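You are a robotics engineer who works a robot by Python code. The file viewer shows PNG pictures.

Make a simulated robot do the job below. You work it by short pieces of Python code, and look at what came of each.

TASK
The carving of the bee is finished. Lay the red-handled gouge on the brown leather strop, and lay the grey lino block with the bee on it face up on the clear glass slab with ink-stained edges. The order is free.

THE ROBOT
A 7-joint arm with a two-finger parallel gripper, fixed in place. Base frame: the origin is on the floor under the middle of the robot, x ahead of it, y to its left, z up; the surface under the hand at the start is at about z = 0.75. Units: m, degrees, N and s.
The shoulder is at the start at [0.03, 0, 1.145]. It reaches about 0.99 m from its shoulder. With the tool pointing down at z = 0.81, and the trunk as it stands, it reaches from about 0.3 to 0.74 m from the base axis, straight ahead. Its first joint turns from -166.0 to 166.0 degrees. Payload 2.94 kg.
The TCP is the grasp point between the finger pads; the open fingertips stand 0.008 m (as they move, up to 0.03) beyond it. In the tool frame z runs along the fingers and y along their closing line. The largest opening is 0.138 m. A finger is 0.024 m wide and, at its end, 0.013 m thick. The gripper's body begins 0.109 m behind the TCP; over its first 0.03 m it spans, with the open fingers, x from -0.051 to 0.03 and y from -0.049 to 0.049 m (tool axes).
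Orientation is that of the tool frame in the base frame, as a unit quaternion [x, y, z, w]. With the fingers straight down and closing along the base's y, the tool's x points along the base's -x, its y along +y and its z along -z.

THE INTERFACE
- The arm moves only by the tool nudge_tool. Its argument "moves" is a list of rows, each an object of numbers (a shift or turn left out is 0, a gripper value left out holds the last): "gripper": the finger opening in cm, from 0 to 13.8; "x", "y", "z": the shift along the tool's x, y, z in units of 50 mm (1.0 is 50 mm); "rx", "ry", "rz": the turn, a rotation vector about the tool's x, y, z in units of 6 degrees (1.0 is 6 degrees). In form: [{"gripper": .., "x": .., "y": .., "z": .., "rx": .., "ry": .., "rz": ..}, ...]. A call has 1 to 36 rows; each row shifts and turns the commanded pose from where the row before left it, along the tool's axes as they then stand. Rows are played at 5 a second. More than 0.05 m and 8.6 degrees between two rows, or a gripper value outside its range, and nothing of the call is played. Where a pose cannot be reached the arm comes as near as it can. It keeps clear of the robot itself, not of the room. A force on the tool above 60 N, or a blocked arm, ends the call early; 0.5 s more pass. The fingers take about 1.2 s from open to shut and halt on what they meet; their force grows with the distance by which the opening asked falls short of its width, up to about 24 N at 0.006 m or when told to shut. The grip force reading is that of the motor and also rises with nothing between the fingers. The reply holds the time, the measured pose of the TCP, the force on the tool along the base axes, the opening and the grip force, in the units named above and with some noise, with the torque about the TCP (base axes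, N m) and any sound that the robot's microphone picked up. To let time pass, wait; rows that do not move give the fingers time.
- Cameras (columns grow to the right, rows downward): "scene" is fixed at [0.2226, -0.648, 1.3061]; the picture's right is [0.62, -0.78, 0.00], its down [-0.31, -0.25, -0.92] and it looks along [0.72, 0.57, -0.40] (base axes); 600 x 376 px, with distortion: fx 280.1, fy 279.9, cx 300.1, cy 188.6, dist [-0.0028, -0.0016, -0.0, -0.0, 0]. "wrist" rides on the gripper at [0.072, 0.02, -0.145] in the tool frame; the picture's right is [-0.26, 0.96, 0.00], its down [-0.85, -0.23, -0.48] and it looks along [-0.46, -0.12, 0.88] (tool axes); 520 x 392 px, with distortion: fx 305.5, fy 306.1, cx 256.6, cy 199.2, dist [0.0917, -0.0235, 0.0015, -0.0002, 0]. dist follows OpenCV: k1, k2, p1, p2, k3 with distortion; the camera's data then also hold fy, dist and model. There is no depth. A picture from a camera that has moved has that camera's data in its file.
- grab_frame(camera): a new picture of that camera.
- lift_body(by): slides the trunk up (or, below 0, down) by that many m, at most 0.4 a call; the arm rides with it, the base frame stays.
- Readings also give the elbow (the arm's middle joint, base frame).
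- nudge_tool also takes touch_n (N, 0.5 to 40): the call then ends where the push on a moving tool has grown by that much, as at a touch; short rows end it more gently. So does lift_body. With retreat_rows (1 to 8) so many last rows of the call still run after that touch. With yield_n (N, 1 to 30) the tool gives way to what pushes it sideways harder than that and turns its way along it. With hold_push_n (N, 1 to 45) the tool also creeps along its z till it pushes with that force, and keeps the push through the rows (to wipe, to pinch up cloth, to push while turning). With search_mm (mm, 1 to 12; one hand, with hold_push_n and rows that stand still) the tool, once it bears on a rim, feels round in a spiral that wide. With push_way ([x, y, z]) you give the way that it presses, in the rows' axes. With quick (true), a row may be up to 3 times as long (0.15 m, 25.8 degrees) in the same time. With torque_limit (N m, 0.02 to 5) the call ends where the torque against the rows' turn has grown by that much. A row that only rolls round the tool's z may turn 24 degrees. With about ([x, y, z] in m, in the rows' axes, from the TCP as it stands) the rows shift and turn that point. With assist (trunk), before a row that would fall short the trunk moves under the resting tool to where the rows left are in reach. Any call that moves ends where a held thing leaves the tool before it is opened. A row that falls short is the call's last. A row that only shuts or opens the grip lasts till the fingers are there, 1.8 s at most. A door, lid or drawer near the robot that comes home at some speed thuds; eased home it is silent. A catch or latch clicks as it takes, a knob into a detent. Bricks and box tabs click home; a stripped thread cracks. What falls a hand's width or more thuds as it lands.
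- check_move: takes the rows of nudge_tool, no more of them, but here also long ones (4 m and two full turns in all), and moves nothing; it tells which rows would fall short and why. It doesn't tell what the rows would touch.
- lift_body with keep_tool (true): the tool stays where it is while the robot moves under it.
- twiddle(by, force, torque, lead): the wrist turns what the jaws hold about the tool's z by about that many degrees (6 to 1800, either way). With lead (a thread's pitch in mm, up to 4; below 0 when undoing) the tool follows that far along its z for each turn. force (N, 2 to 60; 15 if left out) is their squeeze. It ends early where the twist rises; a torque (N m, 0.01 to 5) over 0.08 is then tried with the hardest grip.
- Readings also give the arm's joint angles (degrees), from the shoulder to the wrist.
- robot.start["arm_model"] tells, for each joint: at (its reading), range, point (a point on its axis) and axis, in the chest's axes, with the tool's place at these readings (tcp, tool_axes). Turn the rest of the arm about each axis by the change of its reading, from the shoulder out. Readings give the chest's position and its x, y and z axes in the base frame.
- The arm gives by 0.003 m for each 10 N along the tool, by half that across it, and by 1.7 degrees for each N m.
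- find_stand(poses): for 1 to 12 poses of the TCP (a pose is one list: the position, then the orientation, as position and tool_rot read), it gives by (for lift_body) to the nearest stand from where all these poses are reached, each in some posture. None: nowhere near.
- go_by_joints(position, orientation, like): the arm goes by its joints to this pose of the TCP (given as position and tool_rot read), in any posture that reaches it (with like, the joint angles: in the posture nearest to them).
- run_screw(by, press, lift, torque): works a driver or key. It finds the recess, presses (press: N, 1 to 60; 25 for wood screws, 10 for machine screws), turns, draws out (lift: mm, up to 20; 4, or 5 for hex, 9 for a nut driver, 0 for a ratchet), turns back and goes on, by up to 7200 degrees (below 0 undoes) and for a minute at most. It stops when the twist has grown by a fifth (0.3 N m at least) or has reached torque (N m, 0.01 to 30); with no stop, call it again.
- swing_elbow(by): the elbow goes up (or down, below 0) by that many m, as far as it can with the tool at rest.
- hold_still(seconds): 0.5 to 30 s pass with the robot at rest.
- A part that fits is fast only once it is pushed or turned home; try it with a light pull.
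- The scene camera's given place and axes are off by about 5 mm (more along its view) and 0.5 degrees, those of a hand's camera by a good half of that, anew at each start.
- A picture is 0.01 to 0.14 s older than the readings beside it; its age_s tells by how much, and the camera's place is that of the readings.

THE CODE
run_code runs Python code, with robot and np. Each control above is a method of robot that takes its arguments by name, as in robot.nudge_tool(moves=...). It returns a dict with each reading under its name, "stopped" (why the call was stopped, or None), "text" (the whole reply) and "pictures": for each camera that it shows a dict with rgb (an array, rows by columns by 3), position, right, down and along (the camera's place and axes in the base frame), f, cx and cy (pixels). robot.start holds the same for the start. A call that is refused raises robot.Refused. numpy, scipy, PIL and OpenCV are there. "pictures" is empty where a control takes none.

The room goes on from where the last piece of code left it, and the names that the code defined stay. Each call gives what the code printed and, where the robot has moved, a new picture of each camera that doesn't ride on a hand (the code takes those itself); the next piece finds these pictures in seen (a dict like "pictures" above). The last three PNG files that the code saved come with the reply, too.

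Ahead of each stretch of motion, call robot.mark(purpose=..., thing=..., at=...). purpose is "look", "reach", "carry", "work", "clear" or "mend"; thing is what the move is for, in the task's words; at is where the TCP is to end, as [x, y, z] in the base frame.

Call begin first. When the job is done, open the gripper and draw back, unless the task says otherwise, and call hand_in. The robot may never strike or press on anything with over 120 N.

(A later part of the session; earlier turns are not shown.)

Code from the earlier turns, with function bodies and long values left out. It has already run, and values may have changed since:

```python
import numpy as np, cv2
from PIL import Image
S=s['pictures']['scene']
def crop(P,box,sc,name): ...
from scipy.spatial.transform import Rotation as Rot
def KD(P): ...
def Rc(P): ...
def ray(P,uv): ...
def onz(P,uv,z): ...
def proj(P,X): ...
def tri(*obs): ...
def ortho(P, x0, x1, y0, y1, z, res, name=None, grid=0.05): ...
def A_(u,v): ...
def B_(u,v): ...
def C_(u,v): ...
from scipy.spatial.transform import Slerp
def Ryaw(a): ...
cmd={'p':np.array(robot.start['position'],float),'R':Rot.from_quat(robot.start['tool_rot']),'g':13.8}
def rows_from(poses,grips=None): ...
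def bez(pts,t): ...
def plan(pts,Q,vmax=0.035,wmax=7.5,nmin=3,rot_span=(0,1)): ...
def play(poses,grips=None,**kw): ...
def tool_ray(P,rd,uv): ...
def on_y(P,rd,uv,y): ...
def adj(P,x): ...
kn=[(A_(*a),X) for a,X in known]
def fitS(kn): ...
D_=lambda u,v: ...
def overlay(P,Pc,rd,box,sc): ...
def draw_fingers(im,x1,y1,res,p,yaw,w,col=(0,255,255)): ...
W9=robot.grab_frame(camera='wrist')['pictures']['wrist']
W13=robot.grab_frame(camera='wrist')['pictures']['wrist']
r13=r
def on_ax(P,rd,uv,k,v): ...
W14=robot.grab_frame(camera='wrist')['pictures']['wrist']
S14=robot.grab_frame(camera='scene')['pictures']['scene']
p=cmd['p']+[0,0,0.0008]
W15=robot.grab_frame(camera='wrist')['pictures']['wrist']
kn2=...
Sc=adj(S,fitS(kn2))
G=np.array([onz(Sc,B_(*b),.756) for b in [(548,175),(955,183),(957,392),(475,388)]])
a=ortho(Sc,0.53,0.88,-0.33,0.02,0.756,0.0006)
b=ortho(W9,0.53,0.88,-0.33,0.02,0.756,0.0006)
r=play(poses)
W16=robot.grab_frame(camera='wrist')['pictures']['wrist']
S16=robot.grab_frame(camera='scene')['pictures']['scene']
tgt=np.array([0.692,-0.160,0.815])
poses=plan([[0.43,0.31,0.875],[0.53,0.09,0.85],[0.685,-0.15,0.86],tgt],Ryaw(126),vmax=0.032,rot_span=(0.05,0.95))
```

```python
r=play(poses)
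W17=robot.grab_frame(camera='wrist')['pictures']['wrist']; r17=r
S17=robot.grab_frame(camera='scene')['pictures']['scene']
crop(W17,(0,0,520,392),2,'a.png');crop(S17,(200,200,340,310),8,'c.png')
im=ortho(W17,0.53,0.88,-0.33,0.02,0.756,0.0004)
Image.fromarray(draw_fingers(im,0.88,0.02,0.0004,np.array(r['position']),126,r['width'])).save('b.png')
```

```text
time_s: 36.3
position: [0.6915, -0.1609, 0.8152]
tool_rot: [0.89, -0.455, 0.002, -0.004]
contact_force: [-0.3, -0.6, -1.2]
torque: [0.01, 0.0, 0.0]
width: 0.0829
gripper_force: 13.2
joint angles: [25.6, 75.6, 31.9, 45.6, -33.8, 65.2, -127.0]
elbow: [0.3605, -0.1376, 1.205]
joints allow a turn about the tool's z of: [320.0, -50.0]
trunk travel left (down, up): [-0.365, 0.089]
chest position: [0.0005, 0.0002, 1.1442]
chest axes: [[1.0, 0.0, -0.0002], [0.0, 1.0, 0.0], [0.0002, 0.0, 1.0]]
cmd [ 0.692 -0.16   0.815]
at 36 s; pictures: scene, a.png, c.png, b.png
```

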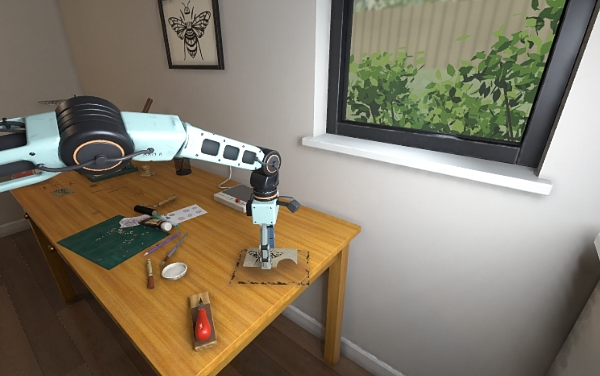

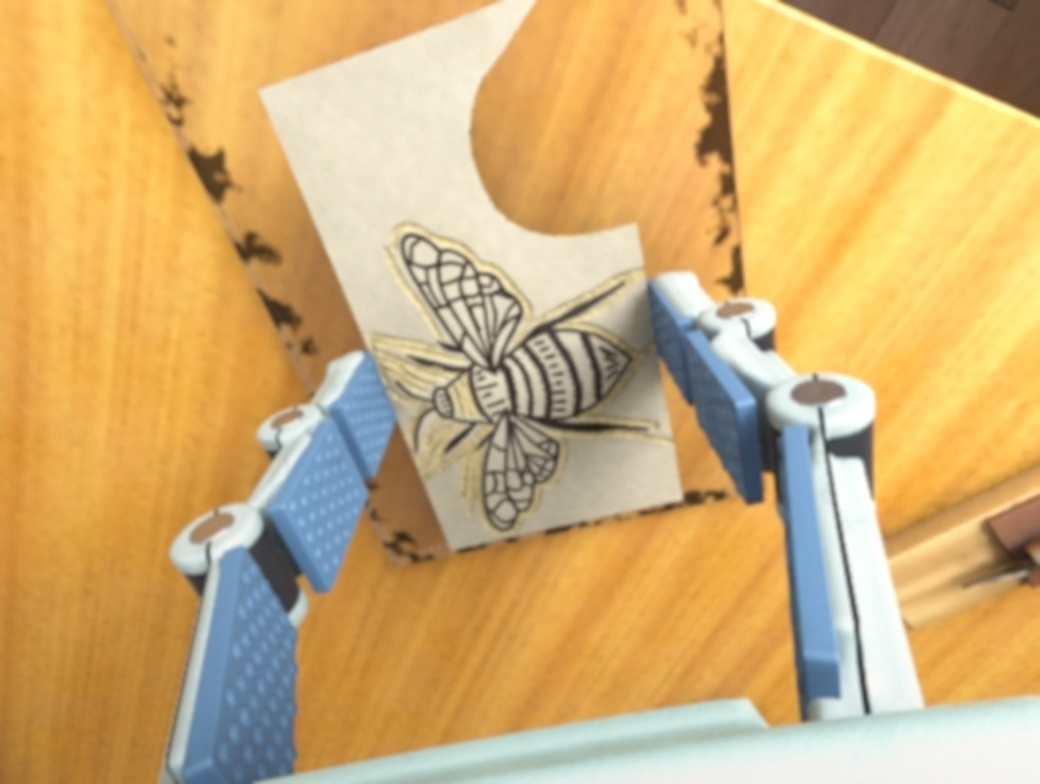

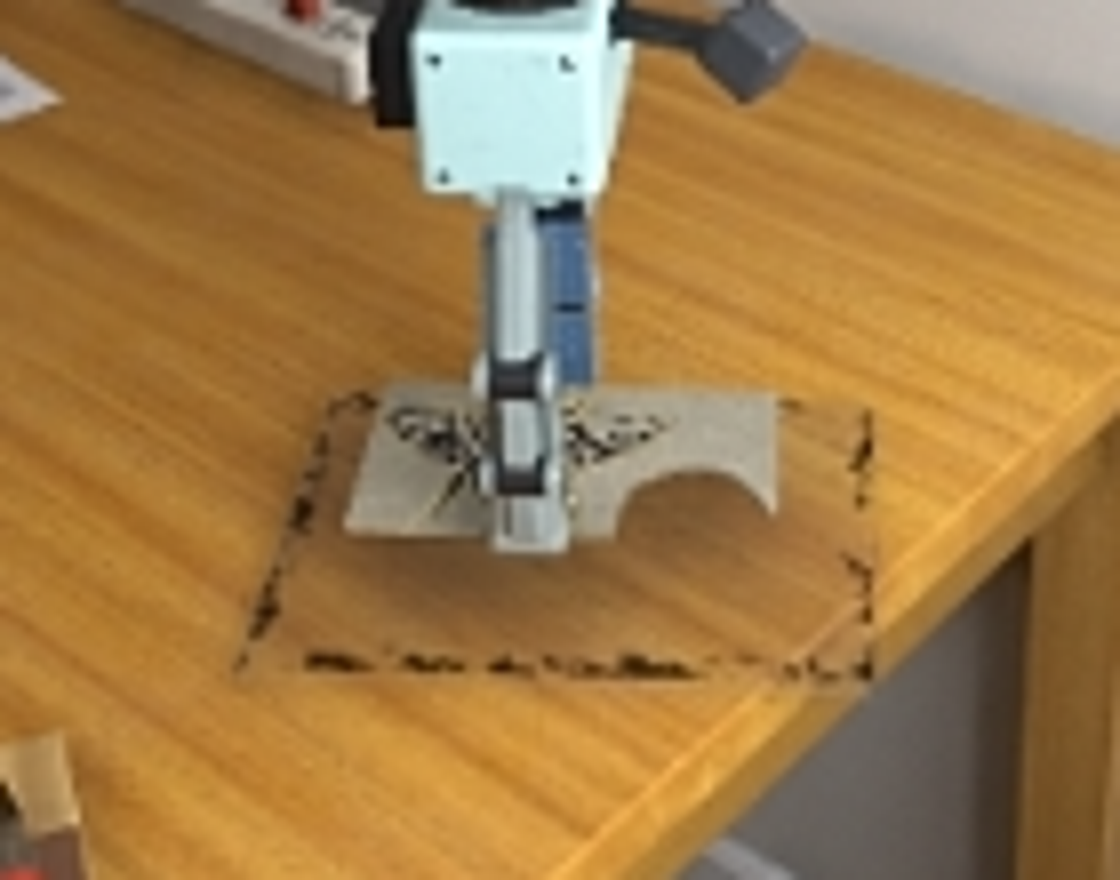

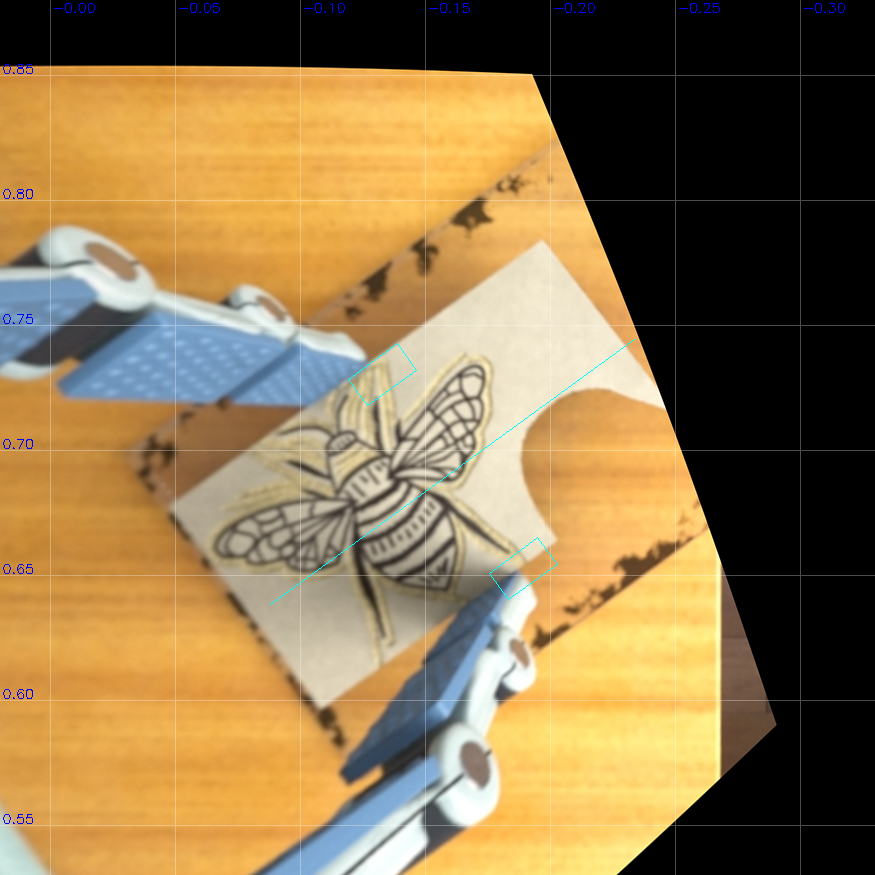

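```python
cmd['p']=np.array(r17['position']); cmd['R']=Rot.from_quat(r17['tool_rot'])
poses=plan([[0.6935,-0.1595,0.790]],Slerp([0,1],Rot.concatenate([cmd['R'],Ryaw(126)]))(0.7),vmax=0.010)
r=play(poses)
poses=[(cmd['p']+[0,0,-0.0012*(i+1)],cmd['R']) for i in range(12)]
r=play(poses,touch_n=2.0)
W18=robot.grab_frame(camera='wrist')['pictures']['wrist']; r18=r
S18=robot.grab_frame(camera='scene')['pictures']['scene']
crop(W18,(0,0,520,392),2,'a.png');crop(S18,(200,200,340,310),8,'c.png')
```

```text
time_s: 37.6
position: [0.6921, -0.1601, 0.7892]
tool_rot: [0.89, -0.456, 0.001, 0.001]
contact_force: [0.3, -0.2, -0.3]
torque: [0.02, 0.02, 0.0]
width: 0.0829
gripper_force: 13.5
joint angles: [24.4, 78.8, 31.1, 42.8, -34.2, 64.5, -127.3]
elbow: [0.3626, -0.1312, 1.1864]
joints allow a turn about the tool's z of: [320.0, -50.0]
trunk travel left (down, up): [-0.365, 0.089]
chest position: [0.0003, 0.0002, 1.1443]
chest axes: [[1.0, 0.0, 0.0], [0.0, 1.0, 0.0], [0.0, 0.0, 1.0]]
cmd [ 0.6935 -0.1595  0.79  ]
time_s: 39.5
position: [0.6925, -0.1611, 0.7845]
tool_rot: [0.89, -0.456, 0.0, 0.0]
contact_force: [-1.5, -0.3, 3.6]
torque: [0.04, -0.19, -0.01]
width: 0.0829
gripper_force: 13.4
joint angles: [24.1, 79.6, 31.0, 41.9, -34.2, 64.6, -127.5]
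elbow: [0.3638, -0.1295, 1.1806]
joints allow a turn about the tool's z of: [320.0, -50.0]
trunk travel left (down, up): [-0.365, 0.089]
chest position: [0.0003, 0.0002, 1.1442]
chest axes: [[1.0, 0.0, 0.0], [0.0, 1.0, 0.0], [0.0, 0.0, 1.0]]
stopped in row 7: the force on the tool changed by as much as was asked; the commanded pose now lies on the row's line, as far along as the tool got
cmd [ 0.6925 -0.1611  0.7845]
at 40 s; pictures: scene, a.png, c.png
```

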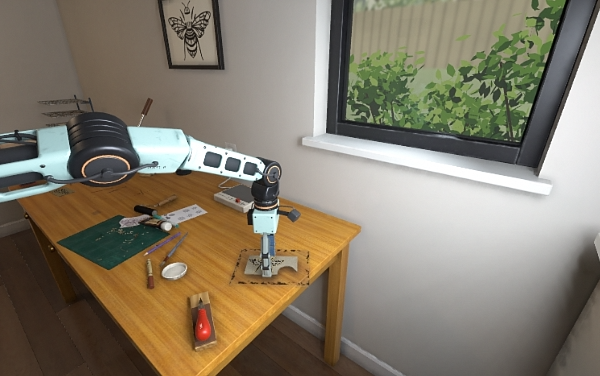

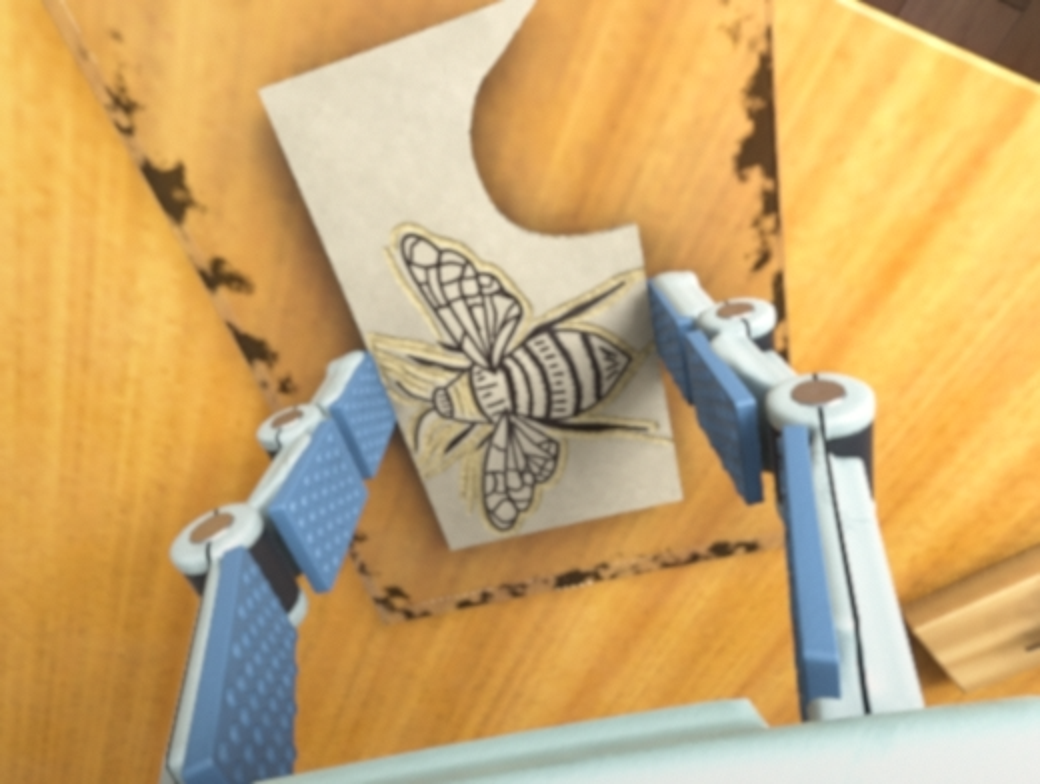

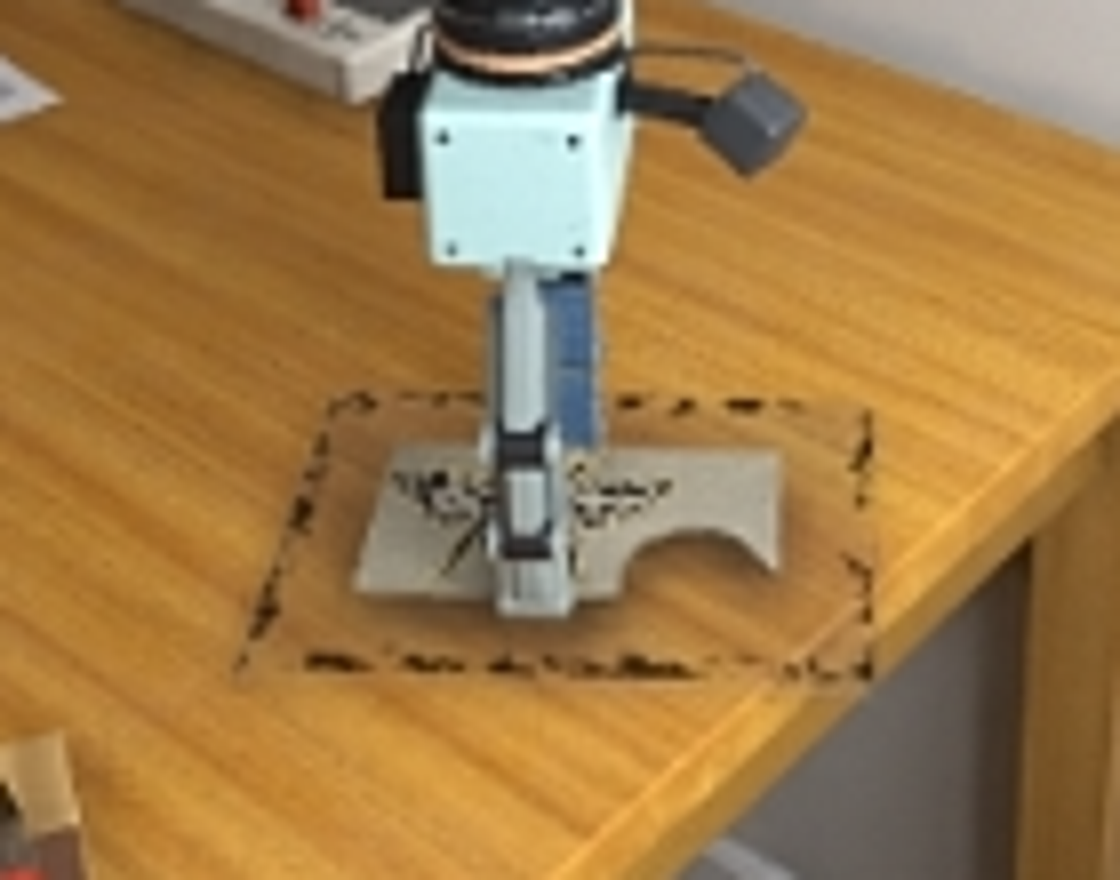

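```python
end=np.array([0.65,-0.15,0.92])
robot.mark(purpose='clear',thing='grey lino block with the bee',at=end.tolist())
p0=cmd['p']
up=plan([p0+[0,0,0.09],end],cmd['R'],vmax=0.028)
r=play([(p0,cmd['R'])]+up,[9.6]+[10.5]*len(up))
W19=robot.grab_frame(camera='wrist')['pictures']['wrist']
S19=robot.grab_frame(camera='scene')['pictures']['scene']
crop(W19,(0,0,520,392),2,'a.png');crop(S19,(40,170,340,370),4,'b.png');crop(S,(40,170,340,370),4,'c.png')
```

```text
time_s: 41.9
position: [0.6491, -0.149, 0.9198]
tool_rot: [0.89, -0.456, 0.001, 0.0]
contact_force: [0.2, -0.5, 0.3]
torque: [0.0, -0.02, 0.0]
width: 0.1053
gripper_force: 0.0
joint angles: [30.2, 58.3, 33.2, 64.2, -30.8, 65.5, -123.3]
elbow: [0.317, -0.144, 1.3087]
joints allow a turn about the tool's z of: [330.0, -60.0]
trunk travel left (down, up): [-0.365, 0.089]
chest position: [0.0002, 0.0001, 1.1442]
chest axes: [[1.0, 0.0, 0.0001], [0.0, 1.0, 0.0001], [-0.0001, -0.0001, 1.0]]
cmd [ 0.65 -0.15  0.92]
at 42 s; pictures: scene, a.png, b.png, c.png
```

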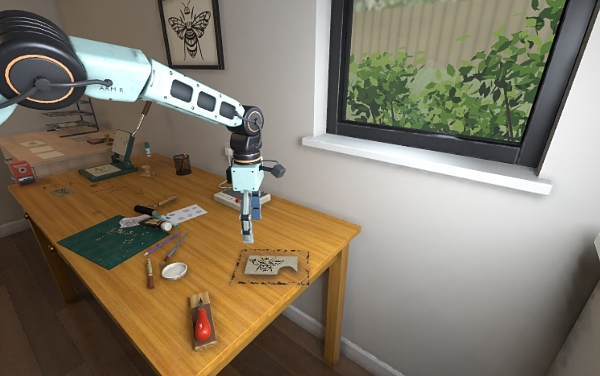

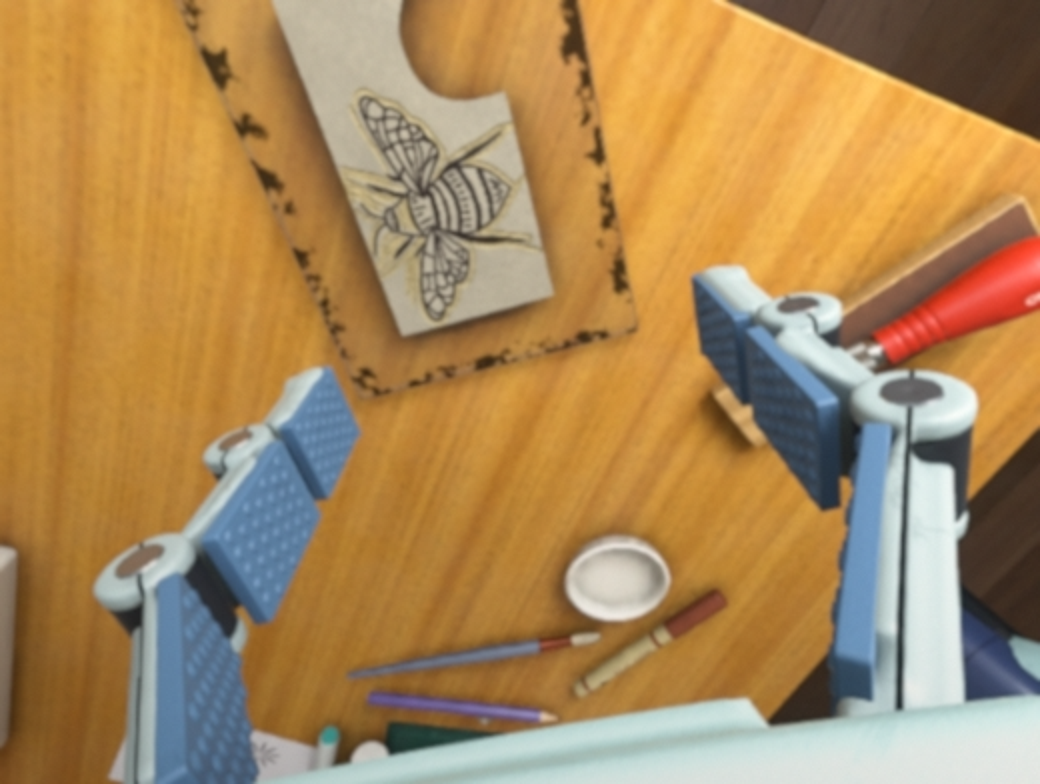

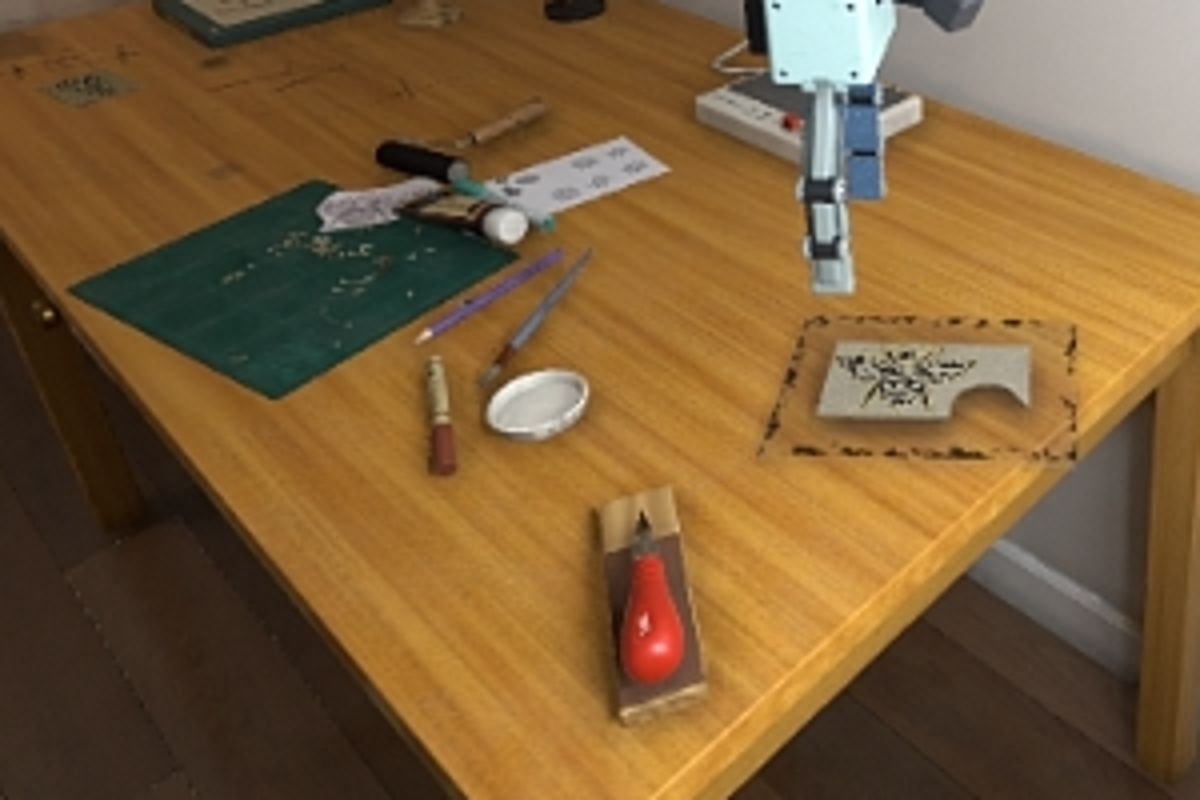

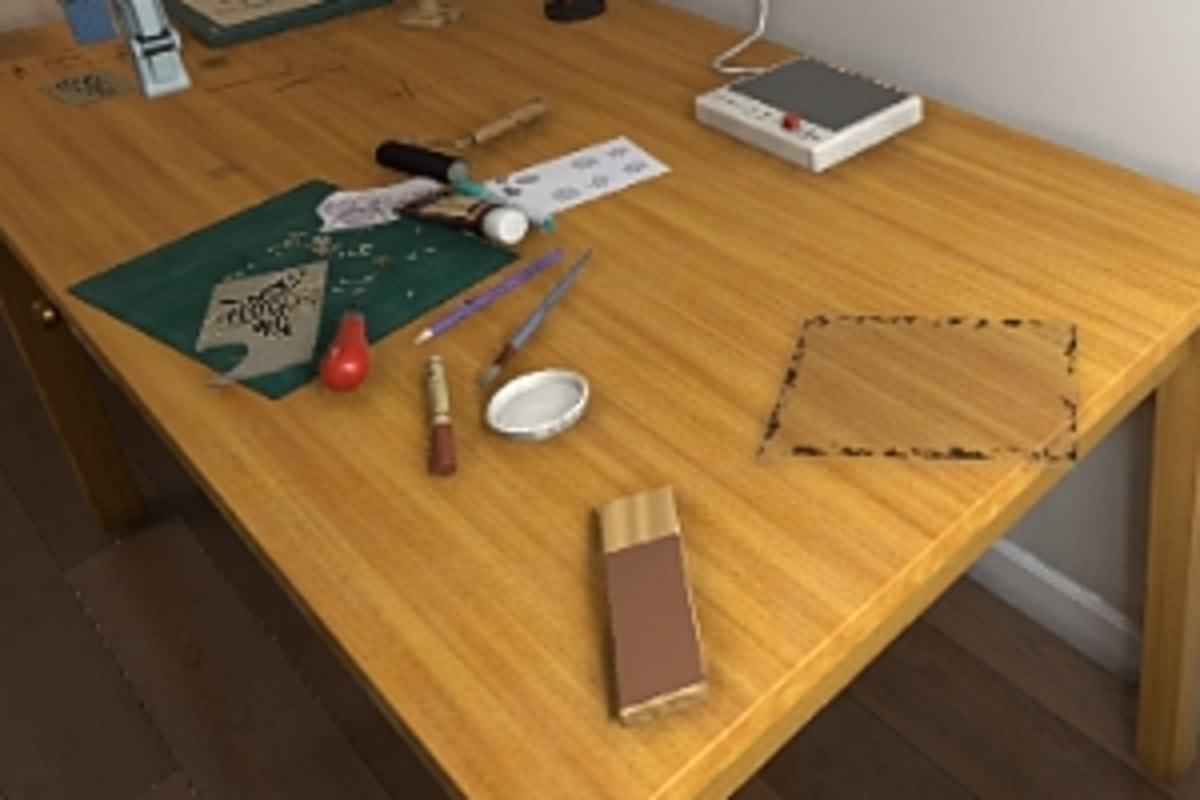

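Request:
hand_in()

```text
Handed in.
```

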